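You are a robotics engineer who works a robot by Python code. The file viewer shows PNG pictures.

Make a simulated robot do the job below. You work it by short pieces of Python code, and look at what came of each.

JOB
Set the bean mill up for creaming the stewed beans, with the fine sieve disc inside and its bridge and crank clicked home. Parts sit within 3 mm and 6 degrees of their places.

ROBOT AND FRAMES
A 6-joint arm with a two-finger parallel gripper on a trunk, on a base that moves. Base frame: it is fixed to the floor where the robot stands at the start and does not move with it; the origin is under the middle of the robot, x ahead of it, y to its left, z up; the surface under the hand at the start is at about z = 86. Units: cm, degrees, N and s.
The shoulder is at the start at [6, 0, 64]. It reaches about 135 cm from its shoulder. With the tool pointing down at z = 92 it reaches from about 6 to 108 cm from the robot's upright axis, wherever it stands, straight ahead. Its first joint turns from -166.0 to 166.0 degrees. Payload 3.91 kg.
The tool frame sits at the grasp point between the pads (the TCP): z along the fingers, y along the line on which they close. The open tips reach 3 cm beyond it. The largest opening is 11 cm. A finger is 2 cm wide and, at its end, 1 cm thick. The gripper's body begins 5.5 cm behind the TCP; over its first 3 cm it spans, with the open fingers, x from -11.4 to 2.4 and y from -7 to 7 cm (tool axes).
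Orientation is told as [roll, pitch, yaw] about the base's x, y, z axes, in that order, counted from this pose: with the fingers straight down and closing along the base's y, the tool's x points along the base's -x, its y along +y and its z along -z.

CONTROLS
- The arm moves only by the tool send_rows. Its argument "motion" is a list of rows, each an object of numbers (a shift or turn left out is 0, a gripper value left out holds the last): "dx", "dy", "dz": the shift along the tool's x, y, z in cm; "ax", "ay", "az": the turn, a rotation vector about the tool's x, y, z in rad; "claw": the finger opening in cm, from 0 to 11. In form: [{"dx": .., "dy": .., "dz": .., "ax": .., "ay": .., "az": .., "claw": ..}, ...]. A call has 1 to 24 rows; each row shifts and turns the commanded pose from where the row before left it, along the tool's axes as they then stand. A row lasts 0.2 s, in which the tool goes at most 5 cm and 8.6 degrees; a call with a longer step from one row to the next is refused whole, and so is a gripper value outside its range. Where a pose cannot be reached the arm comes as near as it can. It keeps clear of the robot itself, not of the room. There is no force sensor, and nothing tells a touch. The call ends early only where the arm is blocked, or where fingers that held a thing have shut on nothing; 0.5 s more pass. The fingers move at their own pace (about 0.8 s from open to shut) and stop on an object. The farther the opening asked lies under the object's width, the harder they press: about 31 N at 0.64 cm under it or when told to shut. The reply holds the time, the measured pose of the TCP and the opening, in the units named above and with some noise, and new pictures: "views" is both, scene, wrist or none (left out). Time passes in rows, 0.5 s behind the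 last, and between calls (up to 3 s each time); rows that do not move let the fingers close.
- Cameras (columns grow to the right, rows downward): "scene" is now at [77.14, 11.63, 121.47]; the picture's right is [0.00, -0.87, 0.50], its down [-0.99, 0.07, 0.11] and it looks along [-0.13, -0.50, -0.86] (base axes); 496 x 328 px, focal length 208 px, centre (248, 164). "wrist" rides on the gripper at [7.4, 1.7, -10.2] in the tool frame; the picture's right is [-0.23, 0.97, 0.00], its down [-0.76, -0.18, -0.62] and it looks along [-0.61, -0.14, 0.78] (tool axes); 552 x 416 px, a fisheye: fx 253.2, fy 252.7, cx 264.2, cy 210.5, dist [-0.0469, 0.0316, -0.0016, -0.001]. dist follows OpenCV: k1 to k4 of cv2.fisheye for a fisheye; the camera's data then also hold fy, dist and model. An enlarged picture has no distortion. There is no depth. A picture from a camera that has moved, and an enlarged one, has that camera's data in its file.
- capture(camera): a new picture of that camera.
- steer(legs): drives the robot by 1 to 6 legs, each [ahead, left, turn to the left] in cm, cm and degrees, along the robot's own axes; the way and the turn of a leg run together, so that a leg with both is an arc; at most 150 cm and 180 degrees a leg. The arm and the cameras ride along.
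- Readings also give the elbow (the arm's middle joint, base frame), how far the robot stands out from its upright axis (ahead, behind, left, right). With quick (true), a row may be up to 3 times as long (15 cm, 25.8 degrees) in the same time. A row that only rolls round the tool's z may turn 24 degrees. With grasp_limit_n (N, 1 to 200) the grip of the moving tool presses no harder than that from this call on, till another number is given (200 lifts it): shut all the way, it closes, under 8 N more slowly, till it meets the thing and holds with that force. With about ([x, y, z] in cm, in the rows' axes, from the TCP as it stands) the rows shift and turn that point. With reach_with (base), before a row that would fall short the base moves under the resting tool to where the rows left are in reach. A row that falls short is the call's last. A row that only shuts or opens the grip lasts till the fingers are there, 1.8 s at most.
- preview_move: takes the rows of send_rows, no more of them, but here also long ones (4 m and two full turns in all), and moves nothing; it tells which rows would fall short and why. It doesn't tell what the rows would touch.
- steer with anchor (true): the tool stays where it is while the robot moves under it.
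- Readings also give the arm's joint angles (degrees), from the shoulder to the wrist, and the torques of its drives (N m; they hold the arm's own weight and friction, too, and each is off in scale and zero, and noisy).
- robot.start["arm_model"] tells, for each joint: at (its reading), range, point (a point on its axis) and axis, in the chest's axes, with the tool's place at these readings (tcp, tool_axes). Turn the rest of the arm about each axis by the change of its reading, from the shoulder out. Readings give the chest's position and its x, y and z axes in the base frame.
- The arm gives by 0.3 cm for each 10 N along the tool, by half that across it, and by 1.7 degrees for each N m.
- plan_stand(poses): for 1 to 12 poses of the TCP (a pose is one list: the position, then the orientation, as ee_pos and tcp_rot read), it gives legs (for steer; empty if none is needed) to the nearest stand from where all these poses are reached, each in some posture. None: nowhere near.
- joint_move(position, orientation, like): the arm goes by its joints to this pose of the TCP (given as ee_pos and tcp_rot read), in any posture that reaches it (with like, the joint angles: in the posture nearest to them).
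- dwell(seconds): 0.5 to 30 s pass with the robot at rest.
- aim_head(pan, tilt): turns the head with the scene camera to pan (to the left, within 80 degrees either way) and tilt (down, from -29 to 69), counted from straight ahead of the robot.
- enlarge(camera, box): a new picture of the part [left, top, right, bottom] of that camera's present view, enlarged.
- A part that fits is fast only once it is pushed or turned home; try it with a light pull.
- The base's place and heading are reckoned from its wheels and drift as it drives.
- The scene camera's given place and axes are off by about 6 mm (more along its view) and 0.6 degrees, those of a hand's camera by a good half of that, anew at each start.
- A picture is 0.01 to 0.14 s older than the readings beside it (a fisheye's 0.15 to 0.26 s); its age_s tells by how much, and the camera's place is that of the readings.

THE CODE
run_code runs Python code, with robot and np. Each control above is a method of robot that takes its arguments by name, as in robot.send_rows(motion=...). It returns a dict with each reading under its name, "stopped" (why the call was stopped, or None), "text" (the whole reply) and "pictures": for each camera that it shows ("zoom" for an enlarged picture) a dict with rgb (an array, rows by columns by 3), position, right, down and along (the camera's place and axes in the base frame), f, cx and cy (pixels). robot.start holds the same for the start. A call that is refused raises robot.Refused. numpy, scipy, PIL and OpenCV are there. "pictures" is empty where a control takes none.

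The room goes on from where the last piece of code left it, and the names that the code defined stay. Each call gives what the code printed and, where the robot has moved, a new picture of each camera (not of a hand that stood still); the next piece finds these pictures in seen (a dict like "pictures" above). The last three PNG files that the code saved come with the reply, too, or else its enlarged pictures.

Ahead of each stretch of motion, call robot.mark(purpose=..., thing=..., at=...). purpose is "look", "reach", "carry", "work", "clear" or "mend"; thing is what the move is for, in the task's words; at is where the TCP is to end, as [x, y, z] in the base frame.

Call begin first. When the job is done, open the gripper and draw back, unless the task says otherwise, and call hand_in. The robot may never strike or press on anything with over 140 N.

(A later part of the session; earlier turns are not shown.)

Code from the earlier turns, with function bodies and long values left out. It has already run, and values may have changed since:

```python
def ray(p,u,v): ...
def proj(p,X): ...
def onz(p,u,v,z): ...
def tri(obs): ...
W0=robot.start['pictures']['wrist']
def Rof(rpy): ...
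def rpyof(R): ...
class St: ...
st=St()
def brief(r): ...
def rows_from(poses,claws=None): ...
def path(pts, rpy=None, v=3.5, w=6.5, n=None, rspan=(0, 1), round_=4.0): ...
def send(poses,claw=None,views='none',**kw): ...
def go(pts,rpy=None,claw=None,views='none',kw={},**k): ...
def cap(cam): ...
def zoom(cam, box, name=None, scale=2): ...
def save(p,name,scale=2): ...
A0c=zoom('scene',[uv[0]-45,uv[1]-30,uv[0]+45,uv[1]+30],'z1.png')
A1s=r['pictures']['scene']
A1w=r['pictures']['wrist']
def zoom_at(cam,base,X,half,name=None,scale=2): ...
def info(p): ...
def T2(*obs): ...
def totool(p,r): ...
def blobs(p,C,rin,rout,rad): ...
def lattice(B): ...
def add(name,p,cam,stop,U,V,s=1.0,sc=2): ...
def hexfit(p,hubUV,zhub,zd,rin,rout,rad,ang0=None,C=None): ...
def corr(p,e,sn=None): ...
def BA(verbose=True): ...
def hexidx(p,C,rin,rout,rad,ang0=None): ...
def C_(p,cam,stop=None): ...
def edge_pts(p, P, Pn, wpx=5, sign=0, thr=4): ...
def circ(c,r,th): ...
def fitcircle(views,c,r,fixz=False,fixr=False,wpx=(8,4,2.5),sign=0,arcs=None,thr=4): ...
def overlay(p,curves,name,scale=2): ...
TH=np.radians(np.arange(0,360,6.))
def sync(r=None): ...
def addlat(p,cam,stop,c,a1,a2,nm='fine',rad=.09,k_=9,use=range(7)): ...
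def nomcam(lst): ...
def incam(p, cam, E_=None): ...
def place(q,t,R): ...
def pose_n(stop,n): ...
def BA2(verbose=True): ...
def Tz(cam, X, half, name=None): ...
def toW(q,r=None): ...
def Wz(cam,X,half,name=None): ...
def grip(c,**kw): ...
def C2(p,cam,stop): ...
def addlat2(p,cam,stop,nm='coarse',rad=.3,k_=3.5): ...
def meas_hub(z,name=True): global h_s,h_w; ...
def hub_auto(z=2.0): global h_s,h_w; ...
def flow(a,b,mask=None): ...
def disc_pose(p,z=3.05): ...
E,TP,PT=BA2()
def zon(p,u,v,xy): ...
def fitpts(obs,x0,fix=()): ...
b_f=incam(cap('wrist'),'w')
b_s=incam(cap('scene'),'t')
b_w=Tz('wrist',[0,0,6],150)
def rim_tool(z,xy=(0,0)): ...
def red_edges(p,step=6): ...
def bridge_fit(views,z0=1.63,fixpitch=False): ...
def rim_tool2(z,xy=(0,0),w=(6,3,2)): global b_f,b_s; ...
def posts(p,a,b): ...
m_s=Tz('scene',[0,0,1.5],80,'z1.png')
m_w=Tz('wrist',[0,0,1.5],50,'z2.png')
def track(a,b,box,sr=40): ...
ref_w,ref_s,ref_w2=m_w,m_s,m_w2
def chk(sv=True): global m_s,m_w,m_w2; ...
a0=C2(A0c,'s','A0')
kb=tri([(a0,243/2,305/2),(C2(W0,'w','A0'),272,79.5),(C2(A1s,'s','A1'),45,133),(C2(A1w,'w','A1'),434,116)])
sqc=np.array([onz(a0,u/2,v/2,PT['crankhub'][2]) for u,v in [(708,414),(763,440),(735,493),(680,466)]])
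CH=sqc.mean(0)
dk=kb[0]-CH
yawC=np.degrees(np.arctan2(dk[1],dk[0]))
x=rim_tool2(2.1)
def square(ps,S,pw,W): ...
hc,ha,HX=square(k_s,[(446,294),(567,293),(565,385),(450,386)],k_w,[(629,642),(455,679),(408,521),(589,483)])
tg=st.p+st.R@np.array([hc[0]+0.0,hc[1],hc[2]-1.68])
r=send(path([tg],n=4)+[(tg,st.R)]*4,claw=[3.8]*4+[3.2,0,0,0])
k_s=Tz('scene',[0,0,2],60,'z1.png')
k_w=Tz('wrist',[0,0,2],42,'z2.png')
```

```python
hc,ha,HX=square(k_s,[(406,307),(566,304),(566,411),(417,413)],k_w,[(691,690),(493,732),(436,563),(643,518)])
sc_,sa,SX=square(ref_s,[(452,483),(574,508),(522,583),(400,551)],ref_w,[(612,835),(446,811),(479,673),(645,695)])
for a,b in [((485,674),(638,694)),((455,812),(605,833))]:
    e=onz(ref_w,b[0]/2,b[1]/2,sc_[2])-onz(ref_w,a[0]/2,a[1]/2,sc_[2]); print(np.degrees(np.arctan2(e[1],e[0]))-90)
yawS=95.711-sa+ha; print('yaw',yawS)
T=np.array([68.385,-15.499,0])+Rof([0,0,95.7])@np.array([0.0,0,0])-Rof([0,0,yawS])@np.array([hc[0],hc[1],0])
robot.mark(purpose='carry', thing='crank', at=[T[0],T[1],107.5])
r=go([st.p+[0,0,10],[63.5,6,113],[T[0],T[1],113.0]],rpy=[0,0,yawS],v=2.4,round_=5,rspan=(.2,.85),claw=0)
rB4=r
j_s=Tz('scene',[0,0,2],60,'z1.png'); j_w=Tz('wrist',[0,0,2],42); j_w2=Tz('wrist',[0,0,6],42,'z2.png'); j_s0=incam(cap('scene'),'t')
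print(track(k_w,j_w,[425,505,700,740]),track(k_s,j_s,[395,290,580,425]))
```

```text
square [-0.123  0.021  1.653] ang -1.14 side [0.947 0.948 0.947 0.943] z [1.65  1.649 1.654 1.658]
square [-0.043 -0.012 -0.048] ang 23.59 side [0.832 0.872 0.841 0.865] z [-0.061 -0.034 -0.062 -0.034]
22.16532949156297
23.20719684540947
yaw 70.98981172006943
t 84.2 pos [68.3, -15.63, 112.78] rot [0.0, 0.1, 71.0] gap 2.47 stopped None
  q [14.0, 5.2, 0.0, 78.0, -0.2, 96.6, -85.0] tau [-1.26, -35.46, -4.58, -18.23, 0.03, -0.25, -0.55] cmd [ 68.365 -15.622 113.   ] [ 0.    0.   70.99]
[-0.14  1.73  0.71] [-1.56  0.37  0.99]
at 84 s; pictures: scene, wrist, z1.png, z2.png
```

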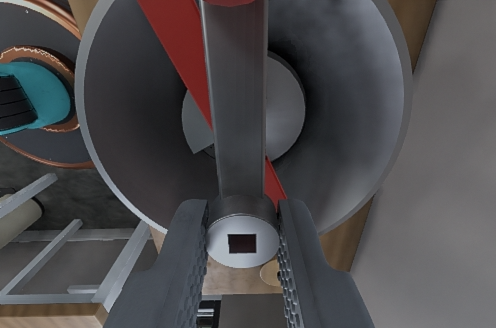

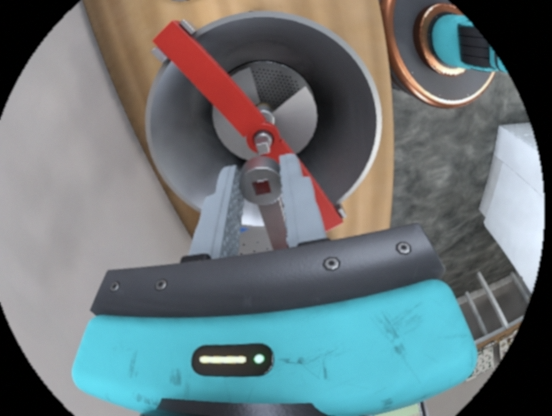

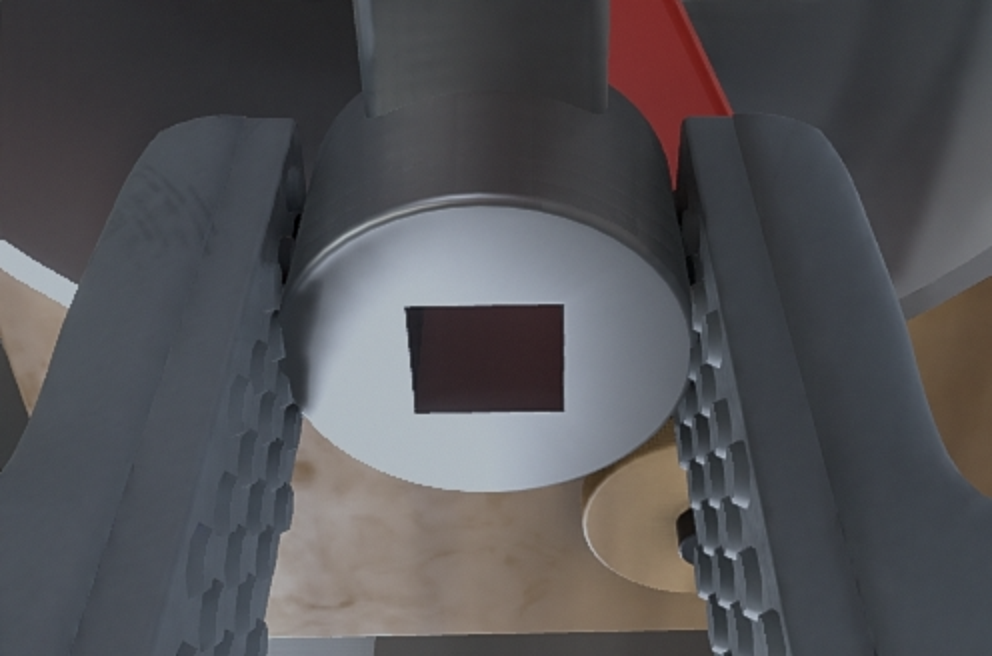

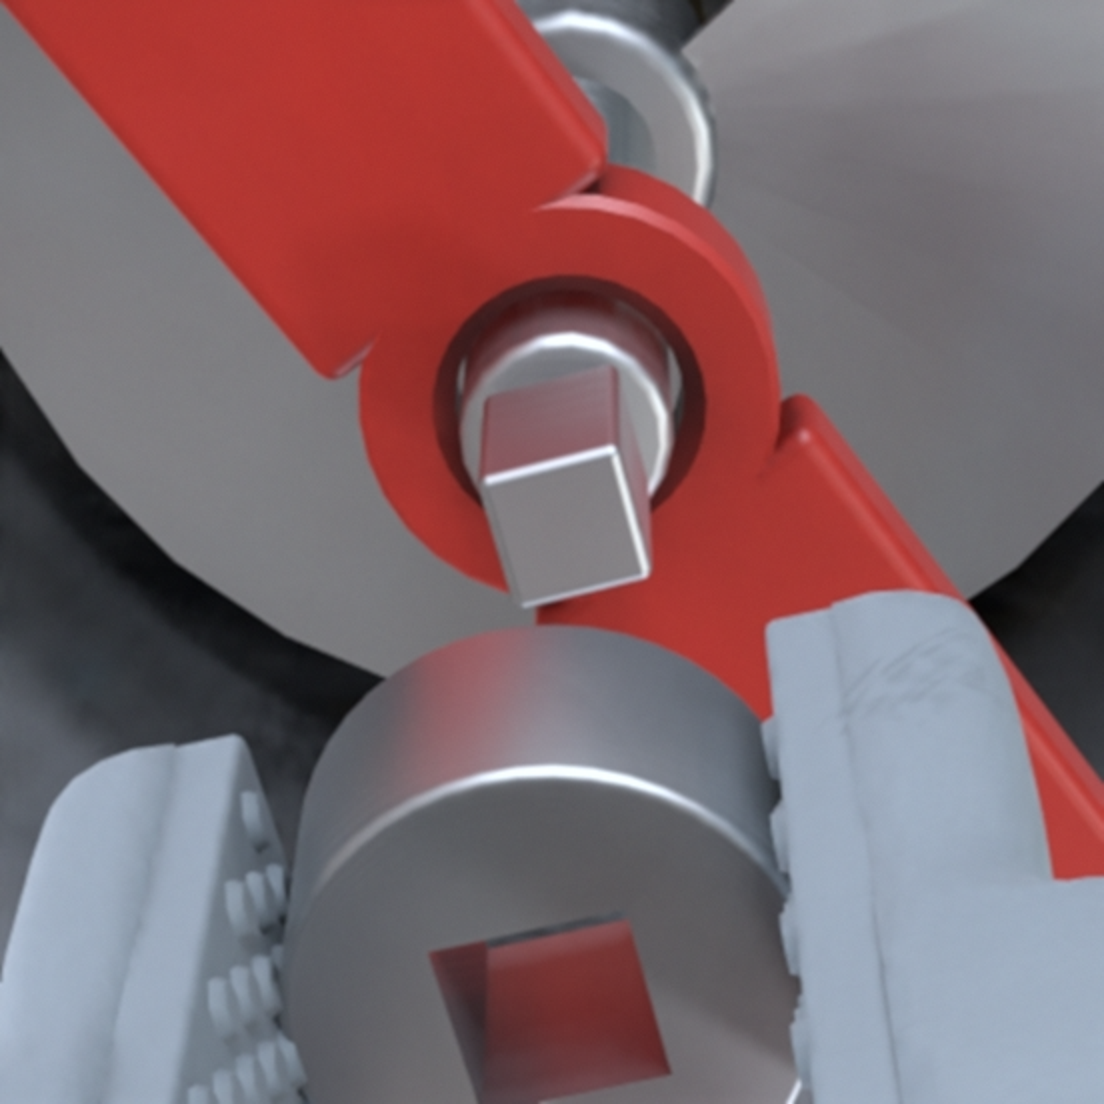

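```python
def rim_tool3(z,xy=(0,0),w=(6,3,2)):
    global b_f,b_s,b_w
    b_f=incam(cap('wrist'),'w'); b_s=incam(cap('scene'),'t')
    a=np.r_[np.arange(-5,115,2),np.arange(-125,-45,2)]; a2=np.r_[np.arange(40,135,2),np.arange(-150,-39,2)]
    return fitcircle([b_f,b_s],[xy[0],xy[1],z],10.219,wpx=w,fixr=True,arcs=[a,a2])
x=rim_tool3(9.65); zt=x[2]-2.61
eR=Wz('wrist',[69.3,-26.5,103.6],30,'z1.png'); eL=Wz('wrist',[67.1,-4.5,103.6],24,'z2.png')
j_w3=Tz('wrist',[-.1,0,zt+.8],20,'z3.png')
Q=np.array([onz(j_w2,u/2,v/2,zt) for u,v in [(482,482),(616,447),(652,576),(521,610)]]); e=np.roll(Q,-1,0)-Q
print(Q.mean(0),np.degrees(np.angle(np.exp(4j*np.arctan2(e[:,1],e[:,0])).mean())/4),np.linalg.norm(e,axis=1))
bz=x[2]-0.87
ch=fitcircle([j_w2,j_w3],[Q.mean(0)[0],Q.mean(0)[1],bz],.9,fixz=True,wpx=(6,3,2),arcs=[np.arange(-100,130,4)]*2,sign=0)
hb=fitpts([(j_w2,[(545,625),(440,648),(360,700),(660,650),(740,698)])],[hc[0],hc[1],hc[2]+1.5,1.294],fix=(2,3))
```

```text
circle [-0.169  0.041  9.756 10.219] n [92, 98] mad 0.028
[-0.171  0.045  7.146] -2.2743224375119144 [0.847 0.872 0.851 0.878]
circle [-0.125  0.062  8.886  0.903] n [58, 58] mad 0.0012
fit [-0.134 -0.014  3.153  1.294] rms 0.007
at 84 s; pictures: z1.png, z2.png, z3.png
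```

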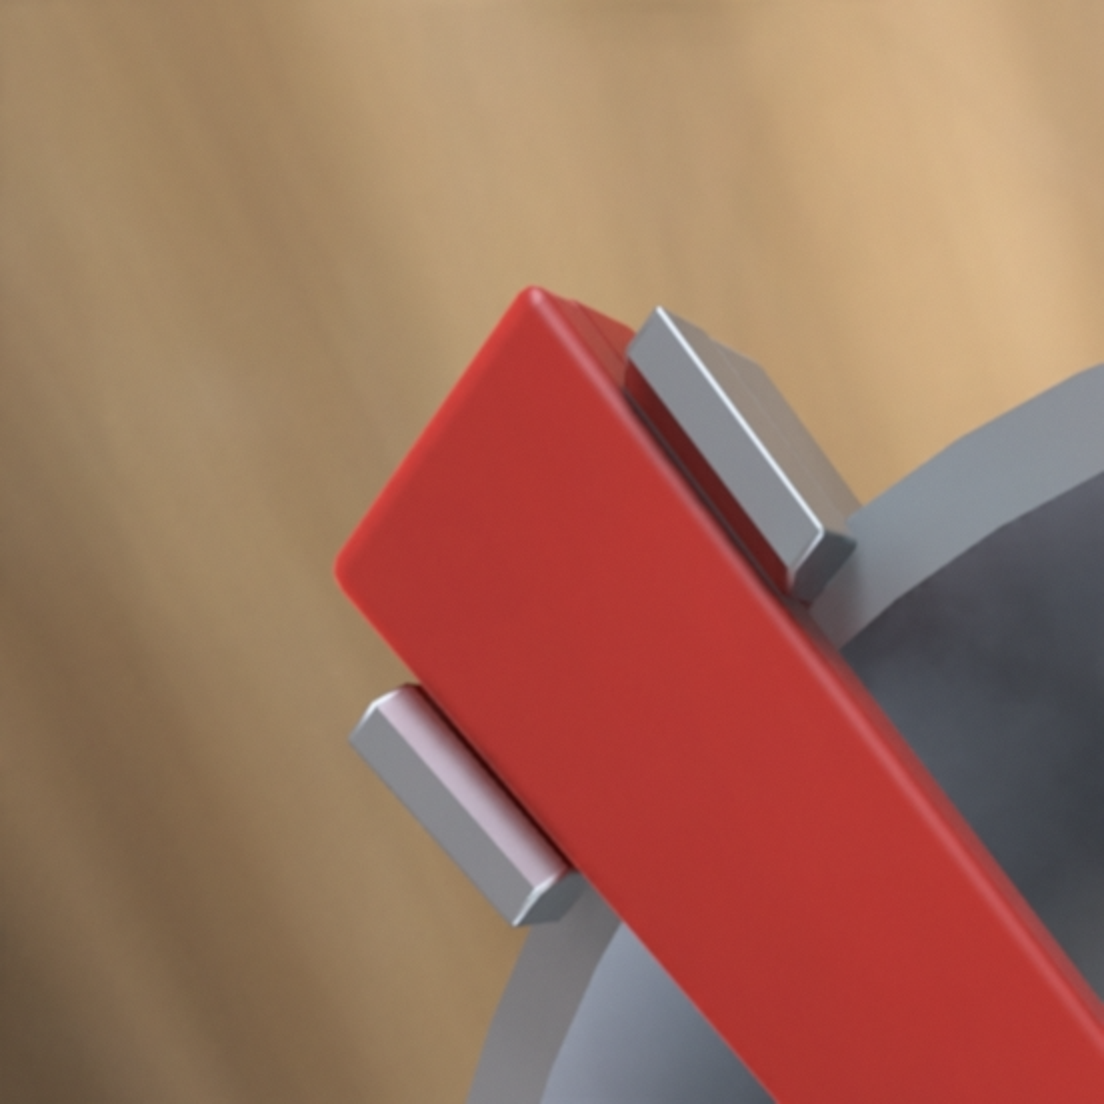

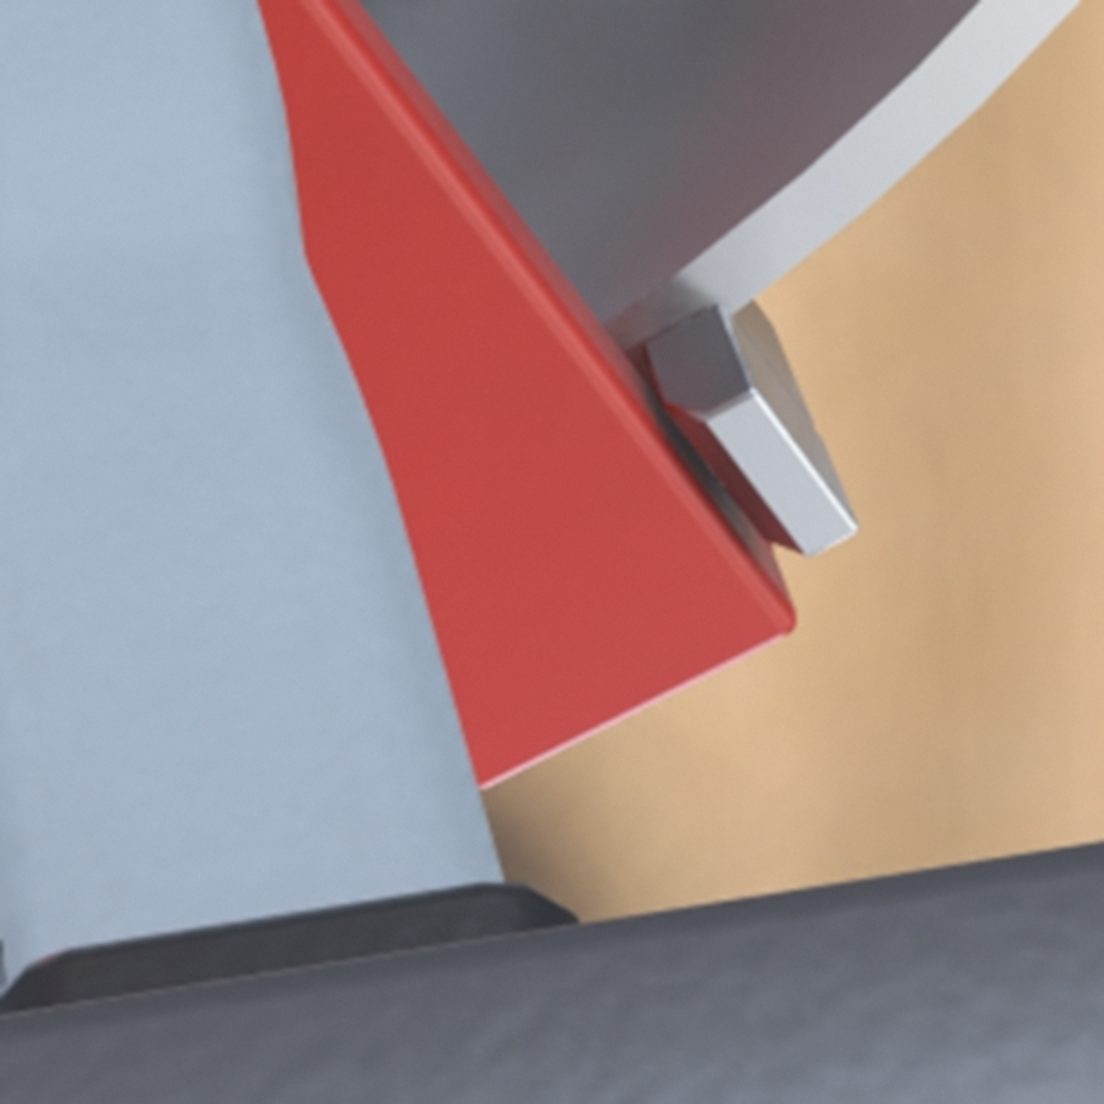

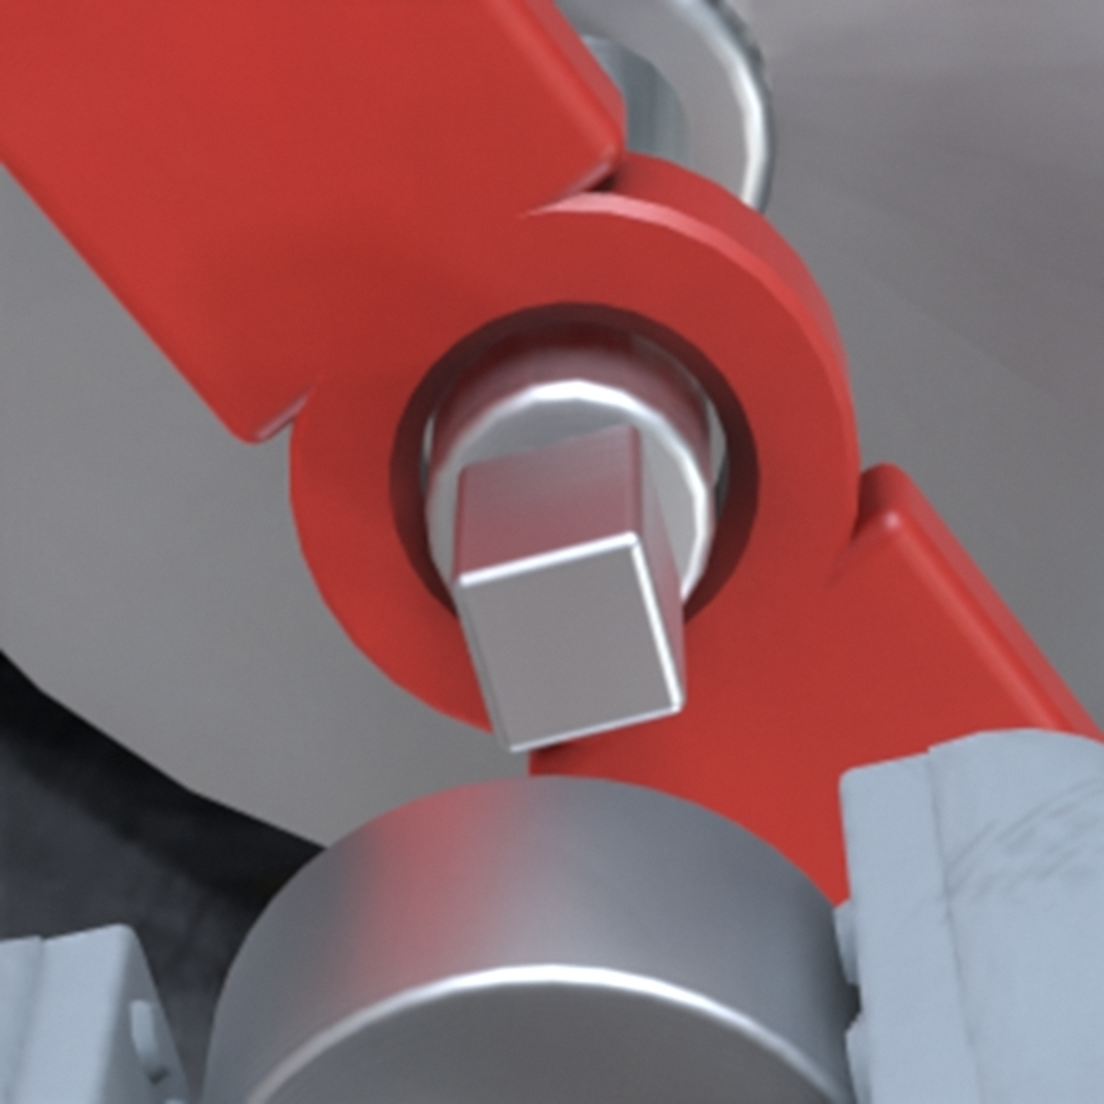

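```python
d=st.R@np.array([-.03,.04,0])
r=go(st.p+d+[0,0,-3.6],rpy=[0,0,yawS+1.0],n=6)
def shaft_est(z):
    global j_w3
    x=rim_tool3(z,(-.14,.02))
    j_w3=Tz('wrist',[-.1,0,4.2],32,'z3.png')
    ch=fitcircle([j_w3],[x[0]+.03,x[1],x[2]-.87],.903,fixz=True,fixr=True,wpx=(8,4,2),arcs=[np.arange(-50,78,3)])
    overlay(j_w3,[circ(ch[:3],ch[3],TH)],'z2.png')
    return x,ch
x,ch=shaft_est(6.15)
```

```text
t 85.9 pos [68.23, -15.55, 109.3] rot [0.0, -0.1, 71.8] gap 2.47 stopped None
  q [14.1, 4.5, 0.0, 82.5, 0.1, 92.7, -86.0] tau [-1.19, -35.75, -4.63, -18.92, -0.09, -0.27, -0.59] cmd [ 68.337 -15.581 109.4  ] [ 0.    0.   71.99]
circle [-0.05   0.066  6.231 10.219] n [93, 92] mad 0.029
circle [0.008 0.02  5.361 0.903] n [43] mad 0.0008
at 86 s; pictures: scene, wrist, z3.png, z2.png
```

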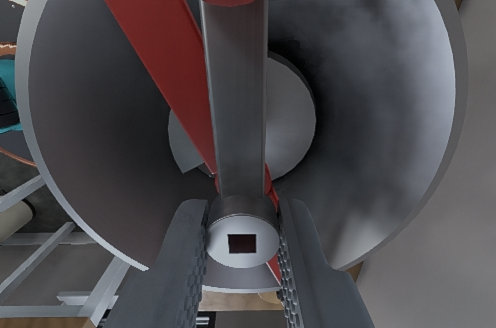

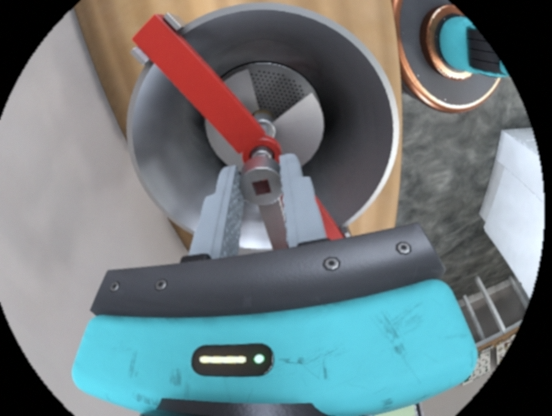

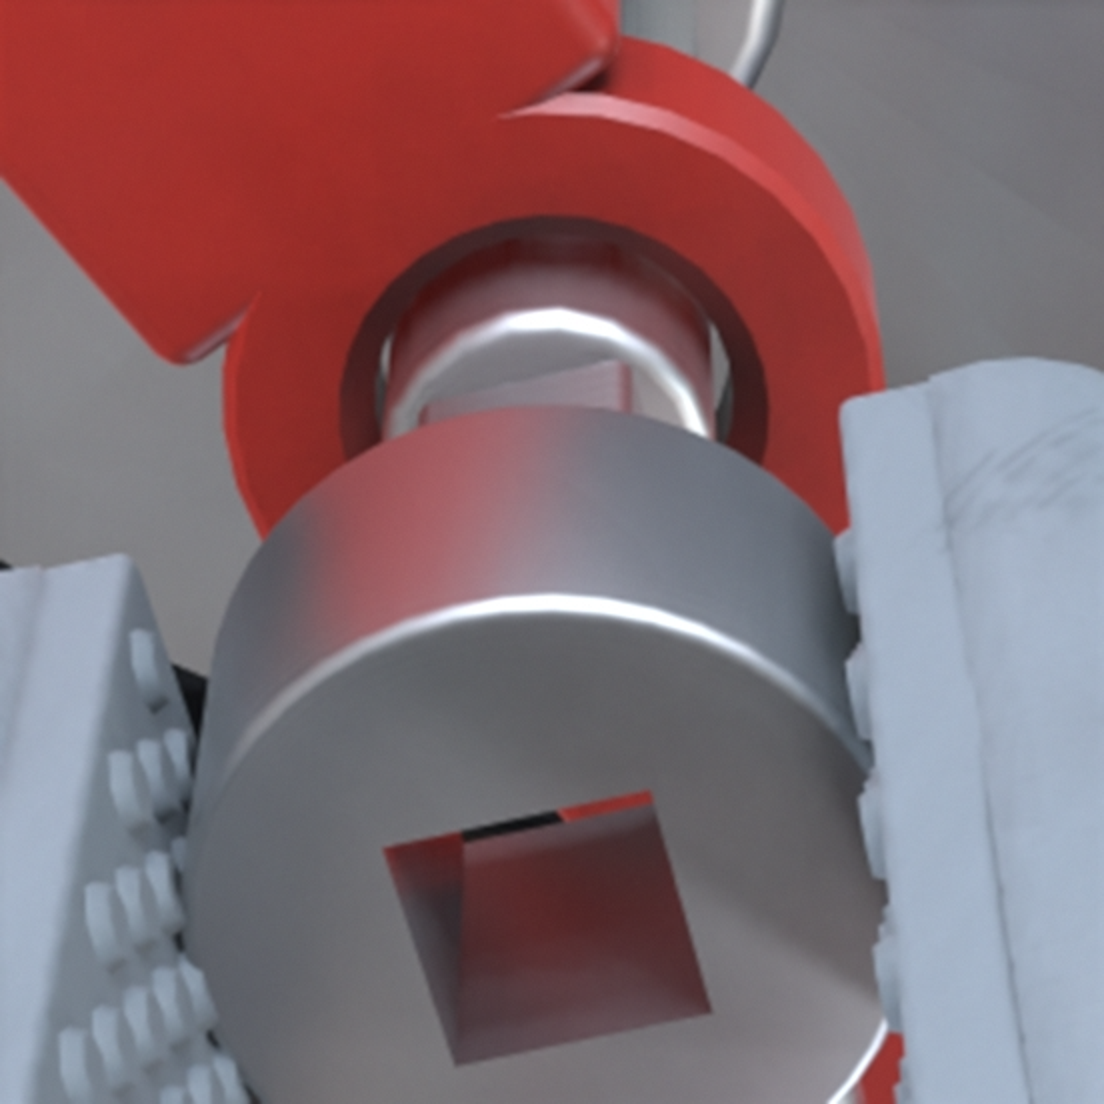

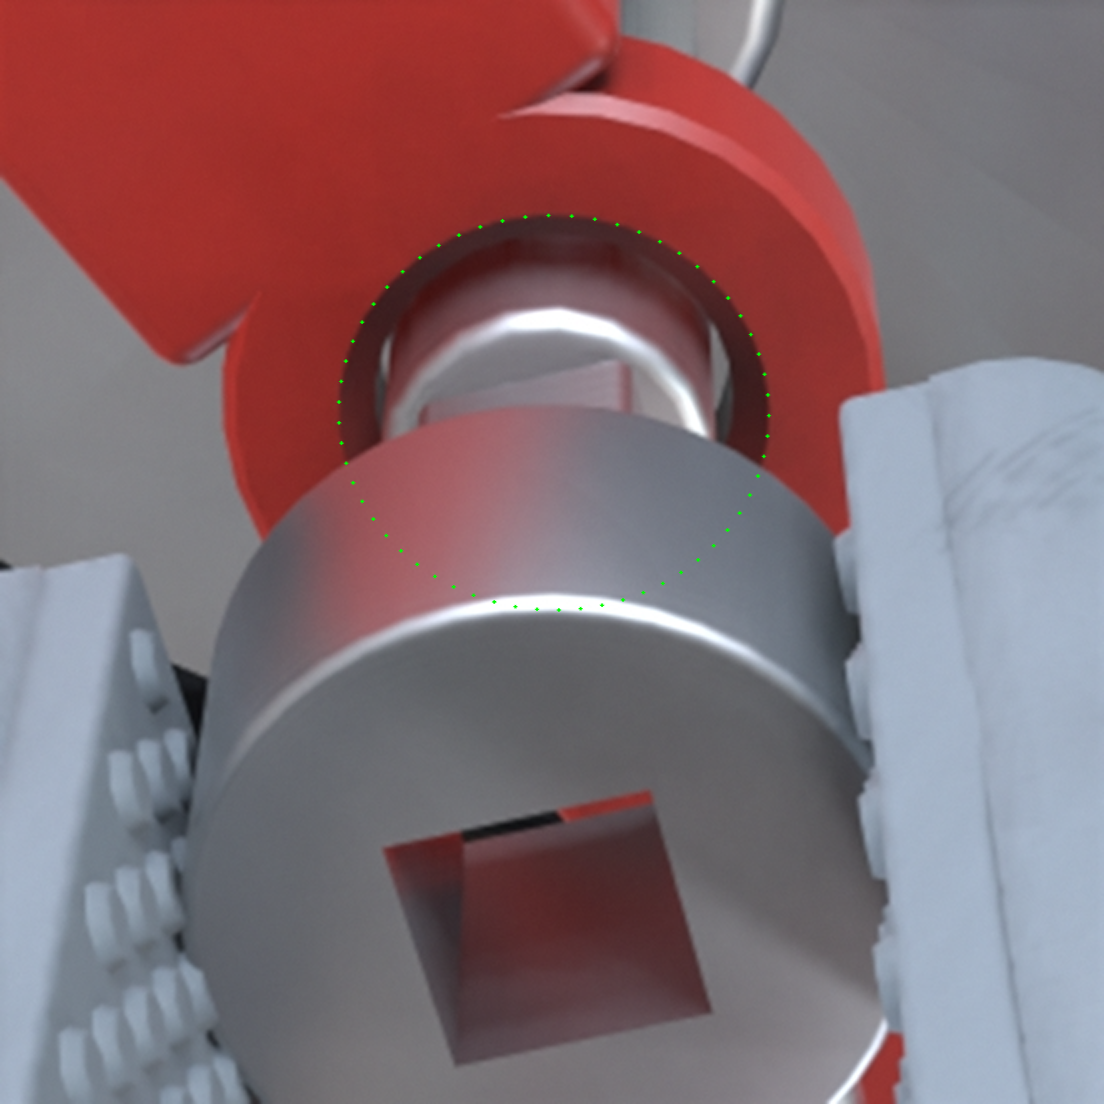

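```python
r=go(st.p+st.R@np.array([.10,0,0.3]),n=2)
x,ch=shaft_est(5.93); print('err',ch[0]-.045+.135,ch[1]-.017-.005,'gap',x[2]-2.61-3.153)
```

```text
t 86.6 pos [68.17, -15.7, 109.11] rot [0.0, -0.1, 71.8] gap 2.47 stopped None
  q [14.3, 4.4, 0.0, 82.8, 0.1, 92.4, -86.1] tau [-0.95, -35.15, -4.95, -18.54, 0.01, -0.32, -0.6] cmd [ 68.306 -15.676 109.1  ] [ 0.    0.   71.99]
circle [-0.142  0.029  6.075 10.219] n [95, 93] mad 0.0166
circle [-0.116  0.06   5.205  0.903] n [24] mad 0.0035
err -0.025896580537886738 0.03794971746792008 gap 0.3115691728837895
at 87 s; pictures: scene, wrist, z3.png, z2.png
```

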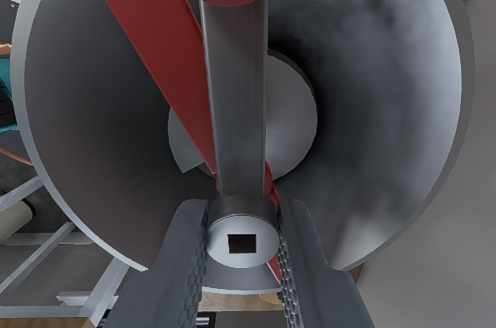

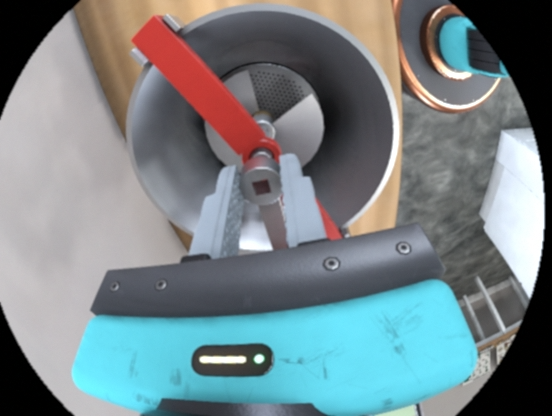

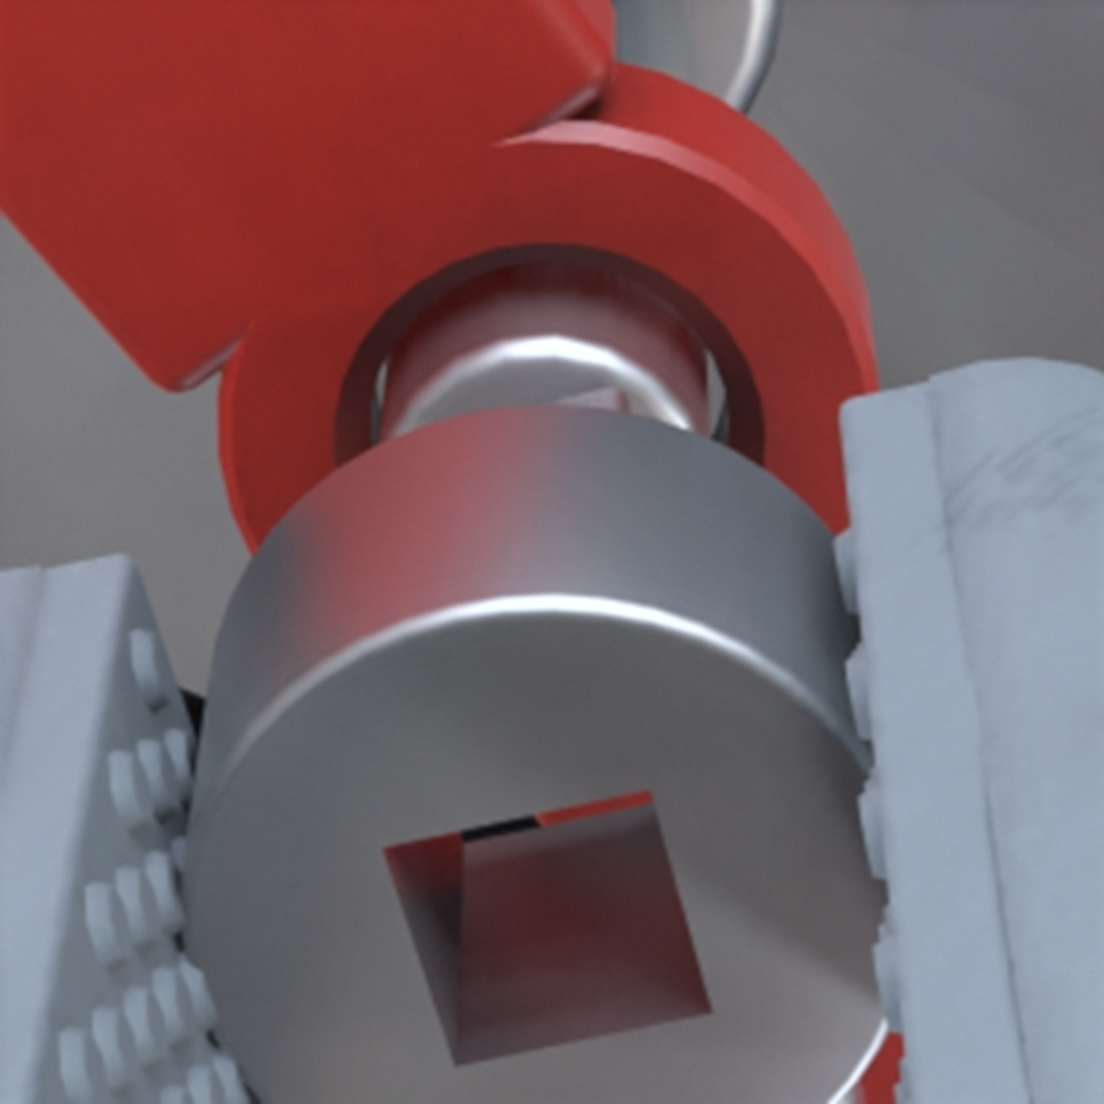

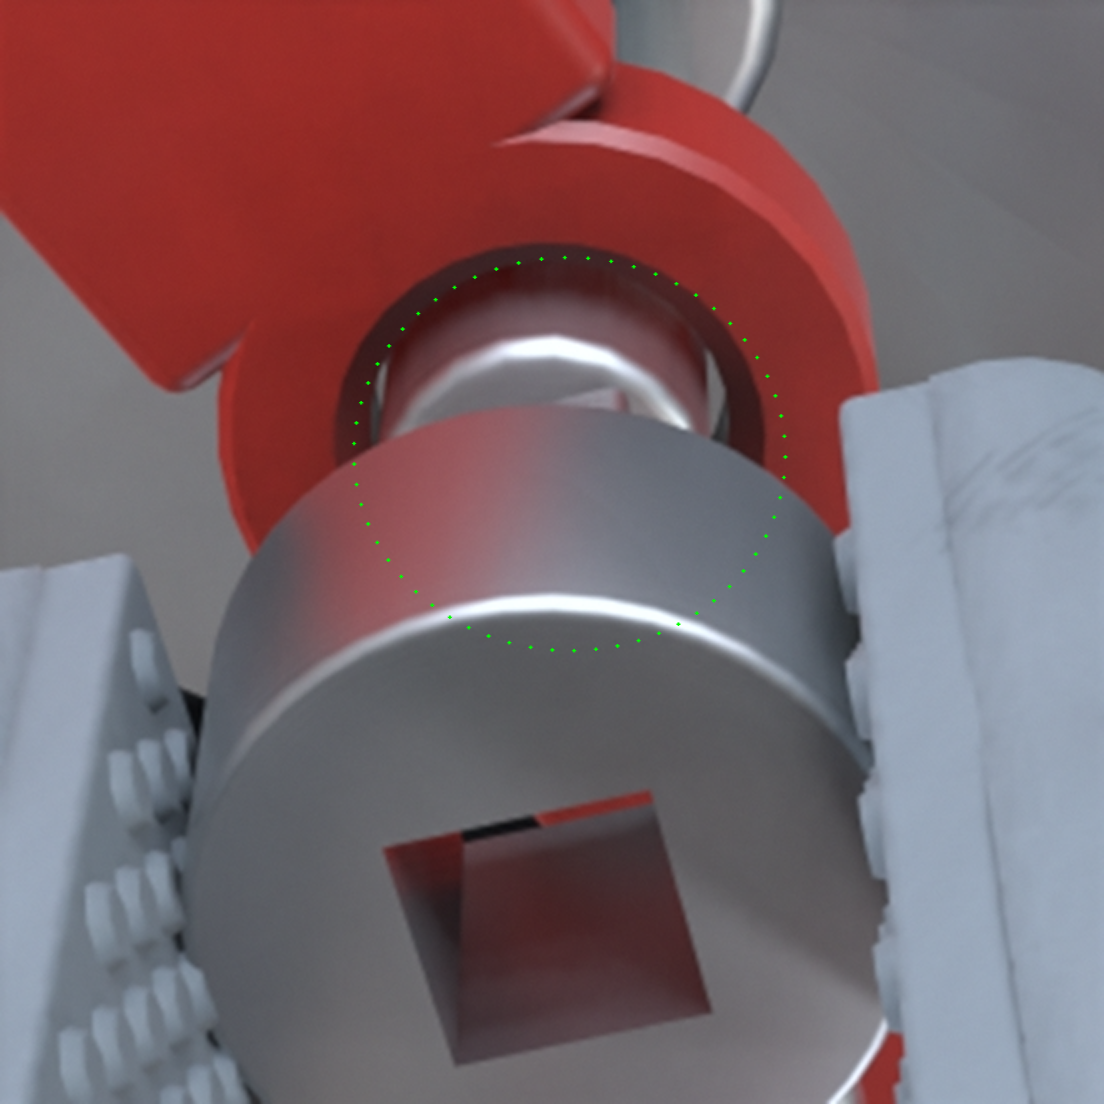

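```python
def shaft_est(z):
    global j_w3
    x=rim_tool3(z,(-.14,.02))
    zs=[Tz('scene',[-2,9,x[2]],75),Tz('scene',[-2,-9,x[2]],75),Tz('wrist',[3,9,x[2]],85),Tz('wrist',[1,-9,x[2]],85)]
    x2=fitcircle(zs,x[:3],10.219,fixr=True,wpx=(4,2.5),arcs=[np.arange(40,135,2),np.arange(-150,-39,2),np.arange(0,115,2),np.arange(-125,-45,2)],thr=2)
    j_w3=Tz('wrist',[-.1,0,4.2],32)
    q=dict(j_w3); a=j_w3['rgb'].astype(float); q['rgb']=np.repeat(np.clip(a[...,0]-a[...,1],0,255)[...,None],3,2)
    ch=fitcircle([q],[x[0]+.05,x[1]-.04,x2[2]-.87],.903,fixz=True,fixr=True,wpx=(14,6,2),arcs=[np.arange(-45,72,3)],sign=1)
    overlay(j_w3,[circ(ch[:3],ch[3],TH)],'z2.png')
    err=np.array([ch[0]-.045+.135,ch[1]-.017-.005,x2[2]-2.61-3.153]); print('err, gap',err)
    return err
err=shaft_est(6.07)
j_s3=Tz('scene',[-1,0,5.2],45,'z1.png')
```

```text
circle [-0.142  0.031  6.076 10.219] n [96, 92] mad 0.0155
circle [-0.142  0.031  6.083 10.219] n [22, 21, 47, 40] mad 0.0226
circle [-0.04  -0.009  5.213  0.903] n [39] mad 0.0009
err, gap [ 0.05  -0.031  0.32 ]
at 87 s; pictures: z2.png, z1.png
```

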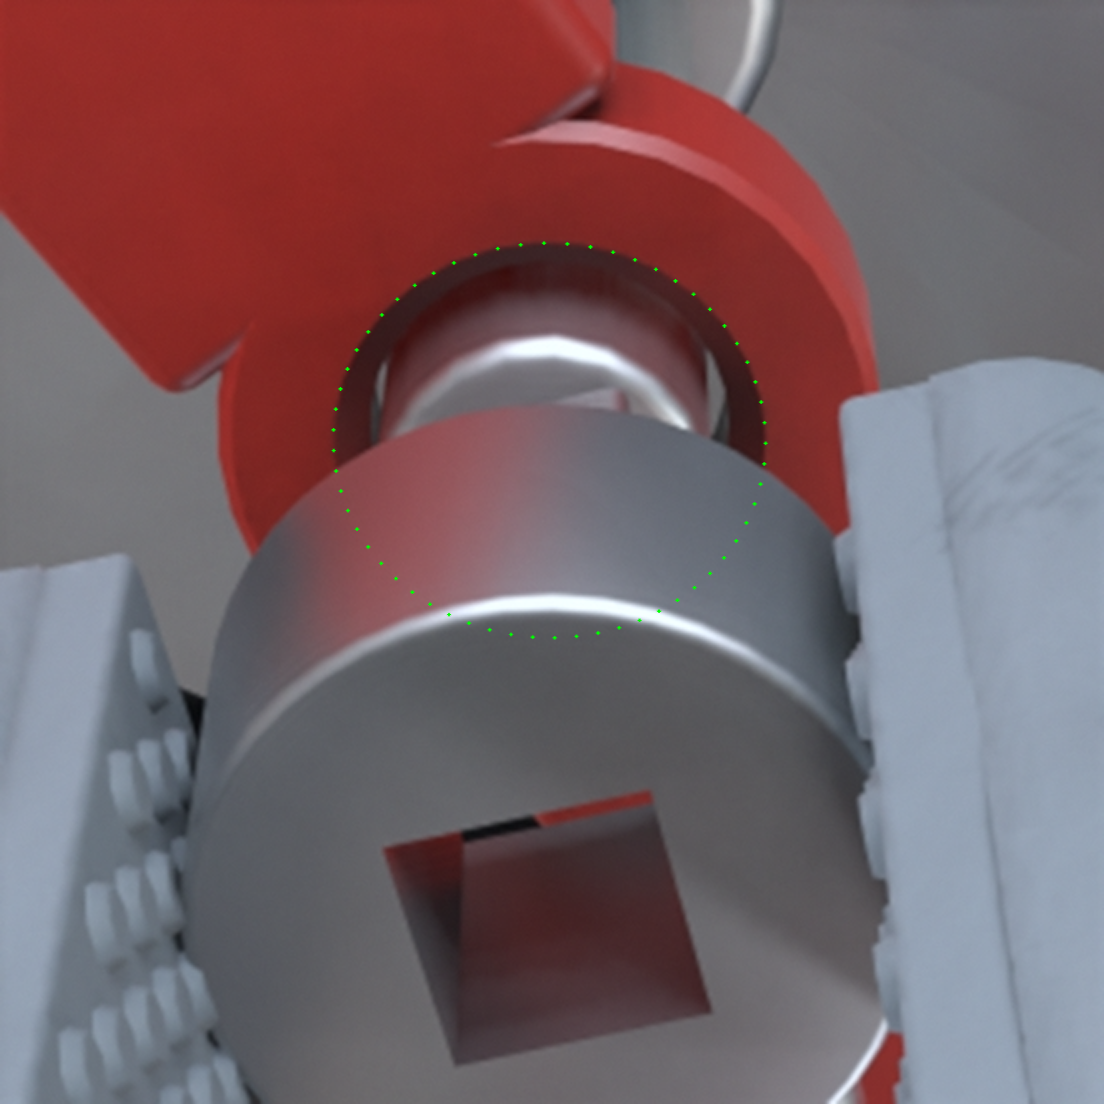

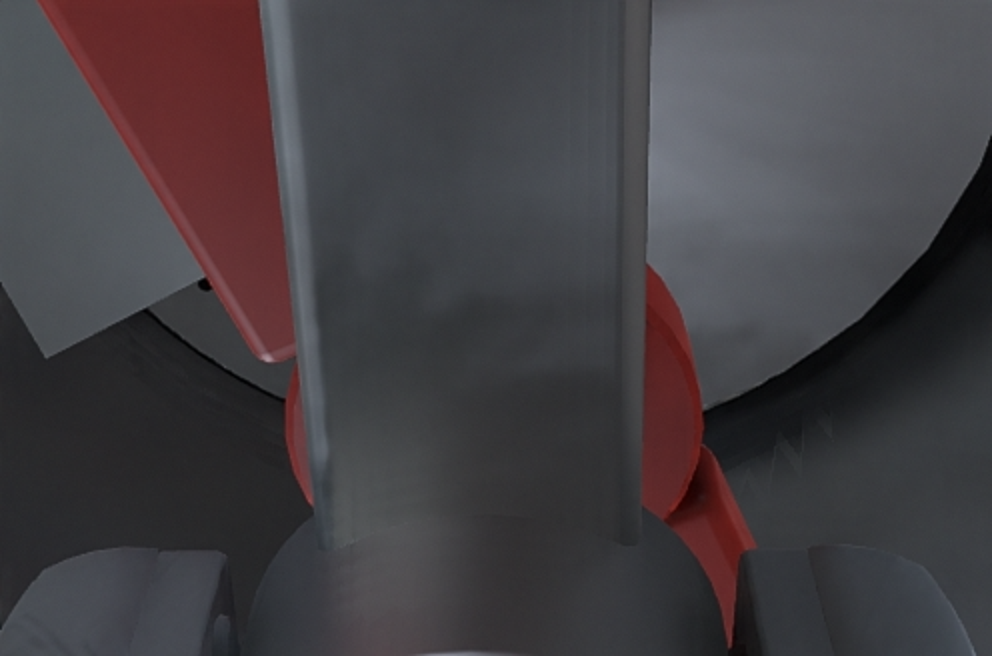

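```python
r=go([st.p+st.R@np.array([.025,-.015,0.15]),st.p+st.R@np.array([.025,-.015,0.62])],n=4,round_=.05)
err=shaft_est(5.5)
j_w=Tz('wrist',[0,0,2],42,'z1.png')
```

```text
t 87.7 pos [68.31, -15.75, 108.37] rot [0.0, -0.1, 71.8] gap 2.47 stopped None
  q [14.3, 4.3, 0.0, 83.8, 0.1, 91.6, -86.1] tau [-0.39, -35.53, -4.49, -18.3, -0.09, -0.3, -0.6] cmd [ 68.313 -15.704 108.48 ] [ 0.    0.   71.99]
circle [-0.185  0.003  5.296 10.219] n [97, 85] mad 0.0214
circle [-0.168 -0.035  5.349 10.219] n [0, 22, 46, 40] mad 0.0053
circle [-0.138 -0.03   4.479  0.903] n [39] mad 0.0008
err, gap [-0.048 -0.052 -0.414]
at 88 s; pictures: scene, wrist, z2.png, z1.png
```

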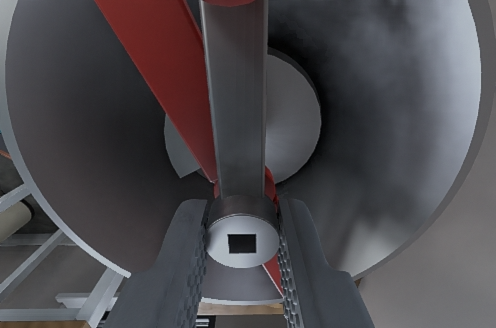

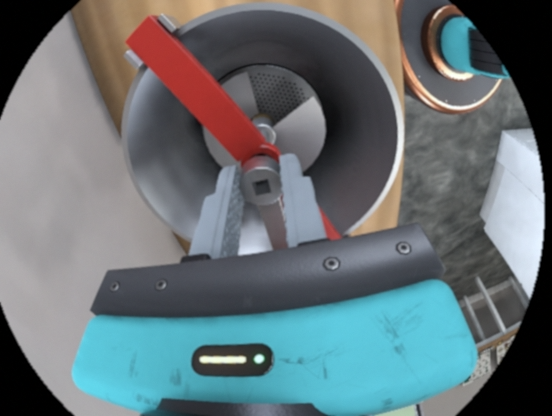

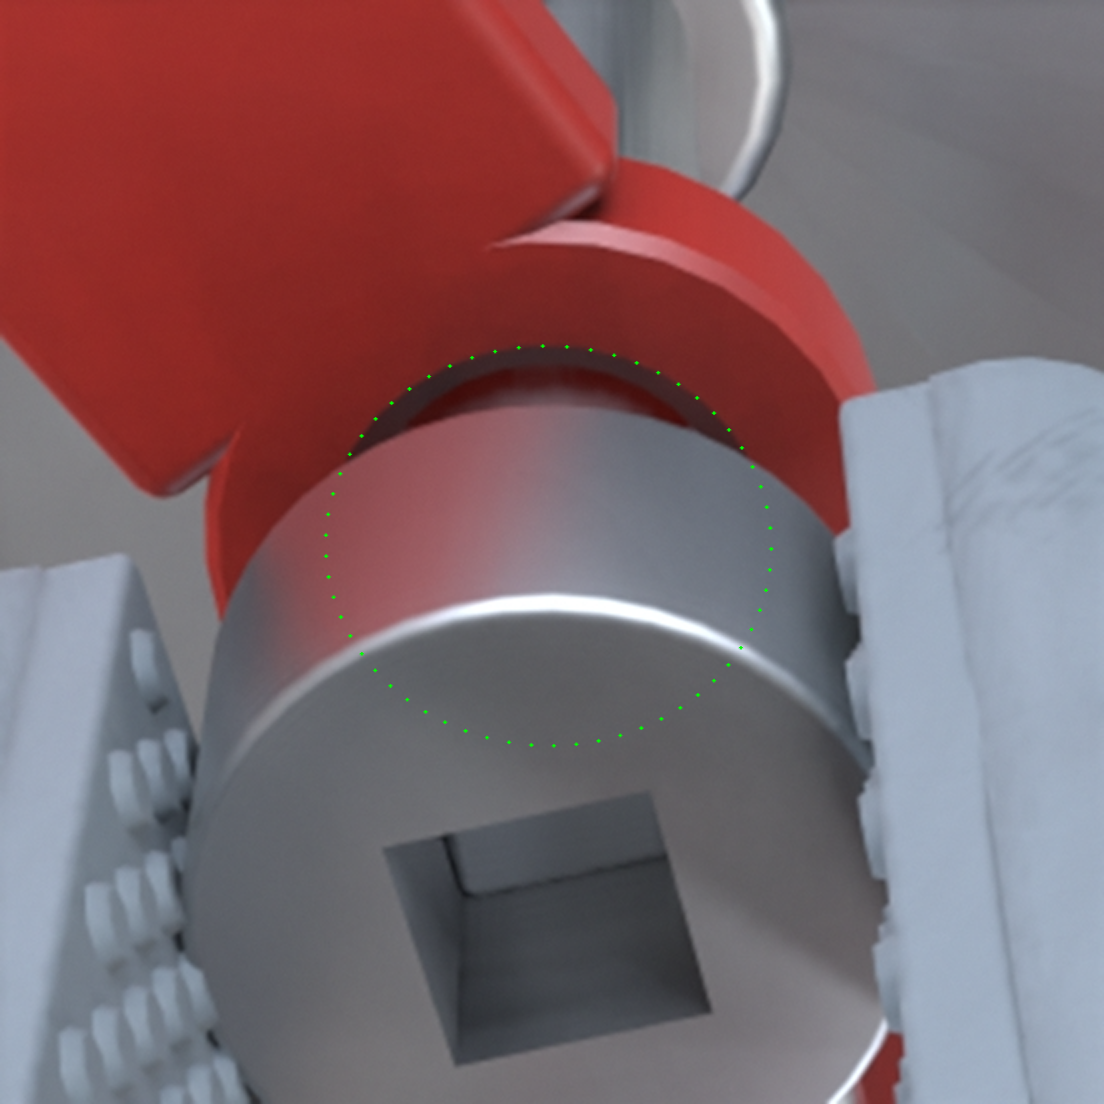

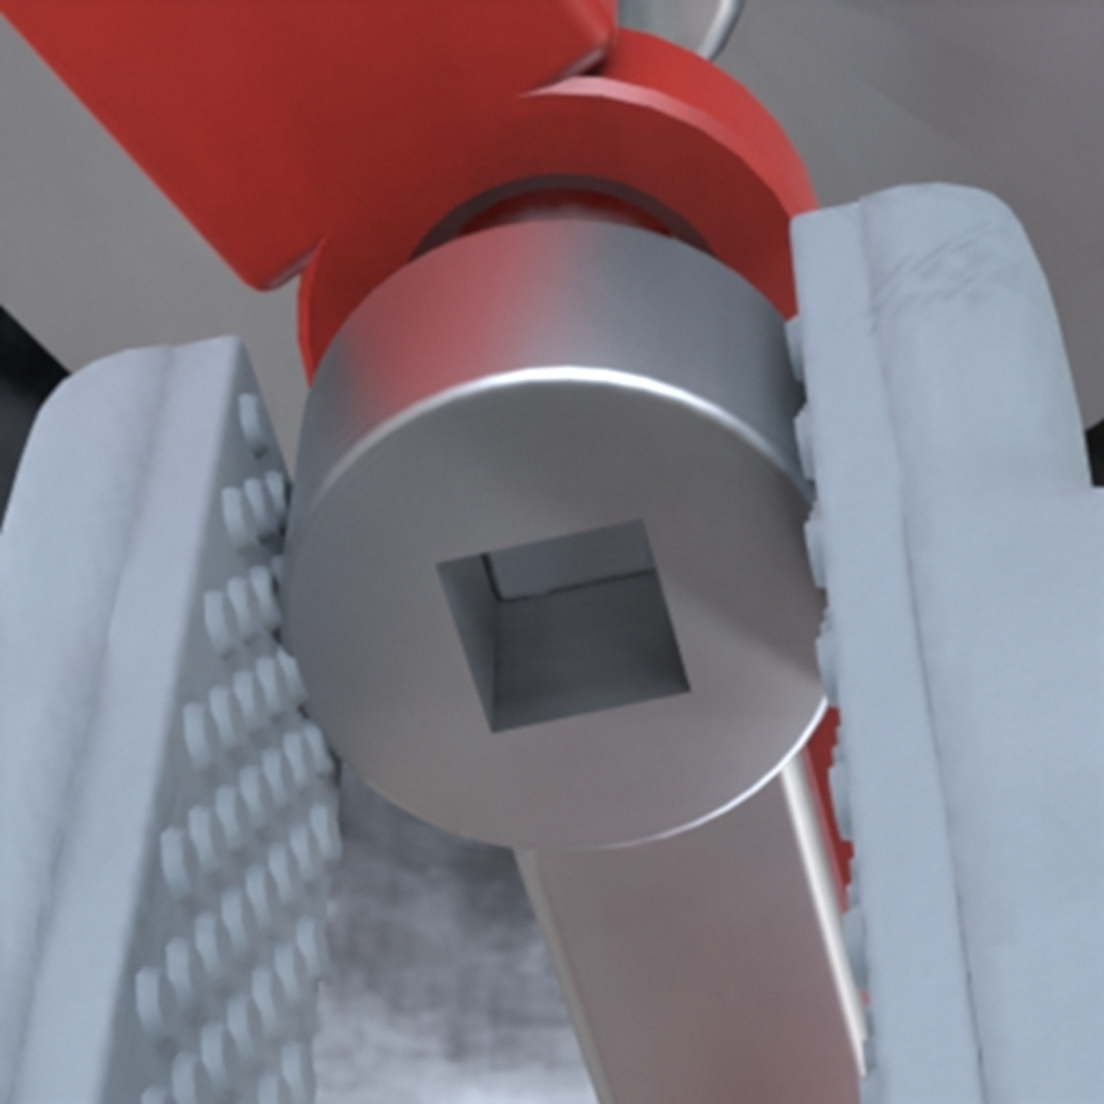

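```python
robot.mark(purpose='work', thing='crank', at=[68.3,-15.7,107.4])
r=go(st.p+st.R@np.array([-.02,-.02,1.78]),n=8)
x=rim_tool3(4.35,(-.14,0))
u_w=Tz('wrist',[0,0,2],42,'z1.png'); u_s=Tz('scene',[0,0,2],60,'z2.png')
print(track(j_w,u_w,[430,350,700,420]),track(j_s,u_s,[370,180,620,250]))
```

```text
t 89.3 pos [68.19, -15.7, 107.52] rot [-0.5, -0.2, 71.8] gap 2.47 stopped None
  q [14.2, 4.2, 0.0, 84.9, 0.2, 90.4, -86.1] tau [-0.92, -22.58, -4.89, -7.72, -0.23, 0.31, -0.46] cmd [ 68.338 -15.691 106.7  ] [ 0.    0.   71.99]
circle [-0.134 -0.035  4.43  10.219] n [96, 49] mad 0.0128
[-0.17  0.25  1.  ] [0.88 0.07 0.99]
at 89 s; pictures: scene, wrist, z1.png, z2.png
```

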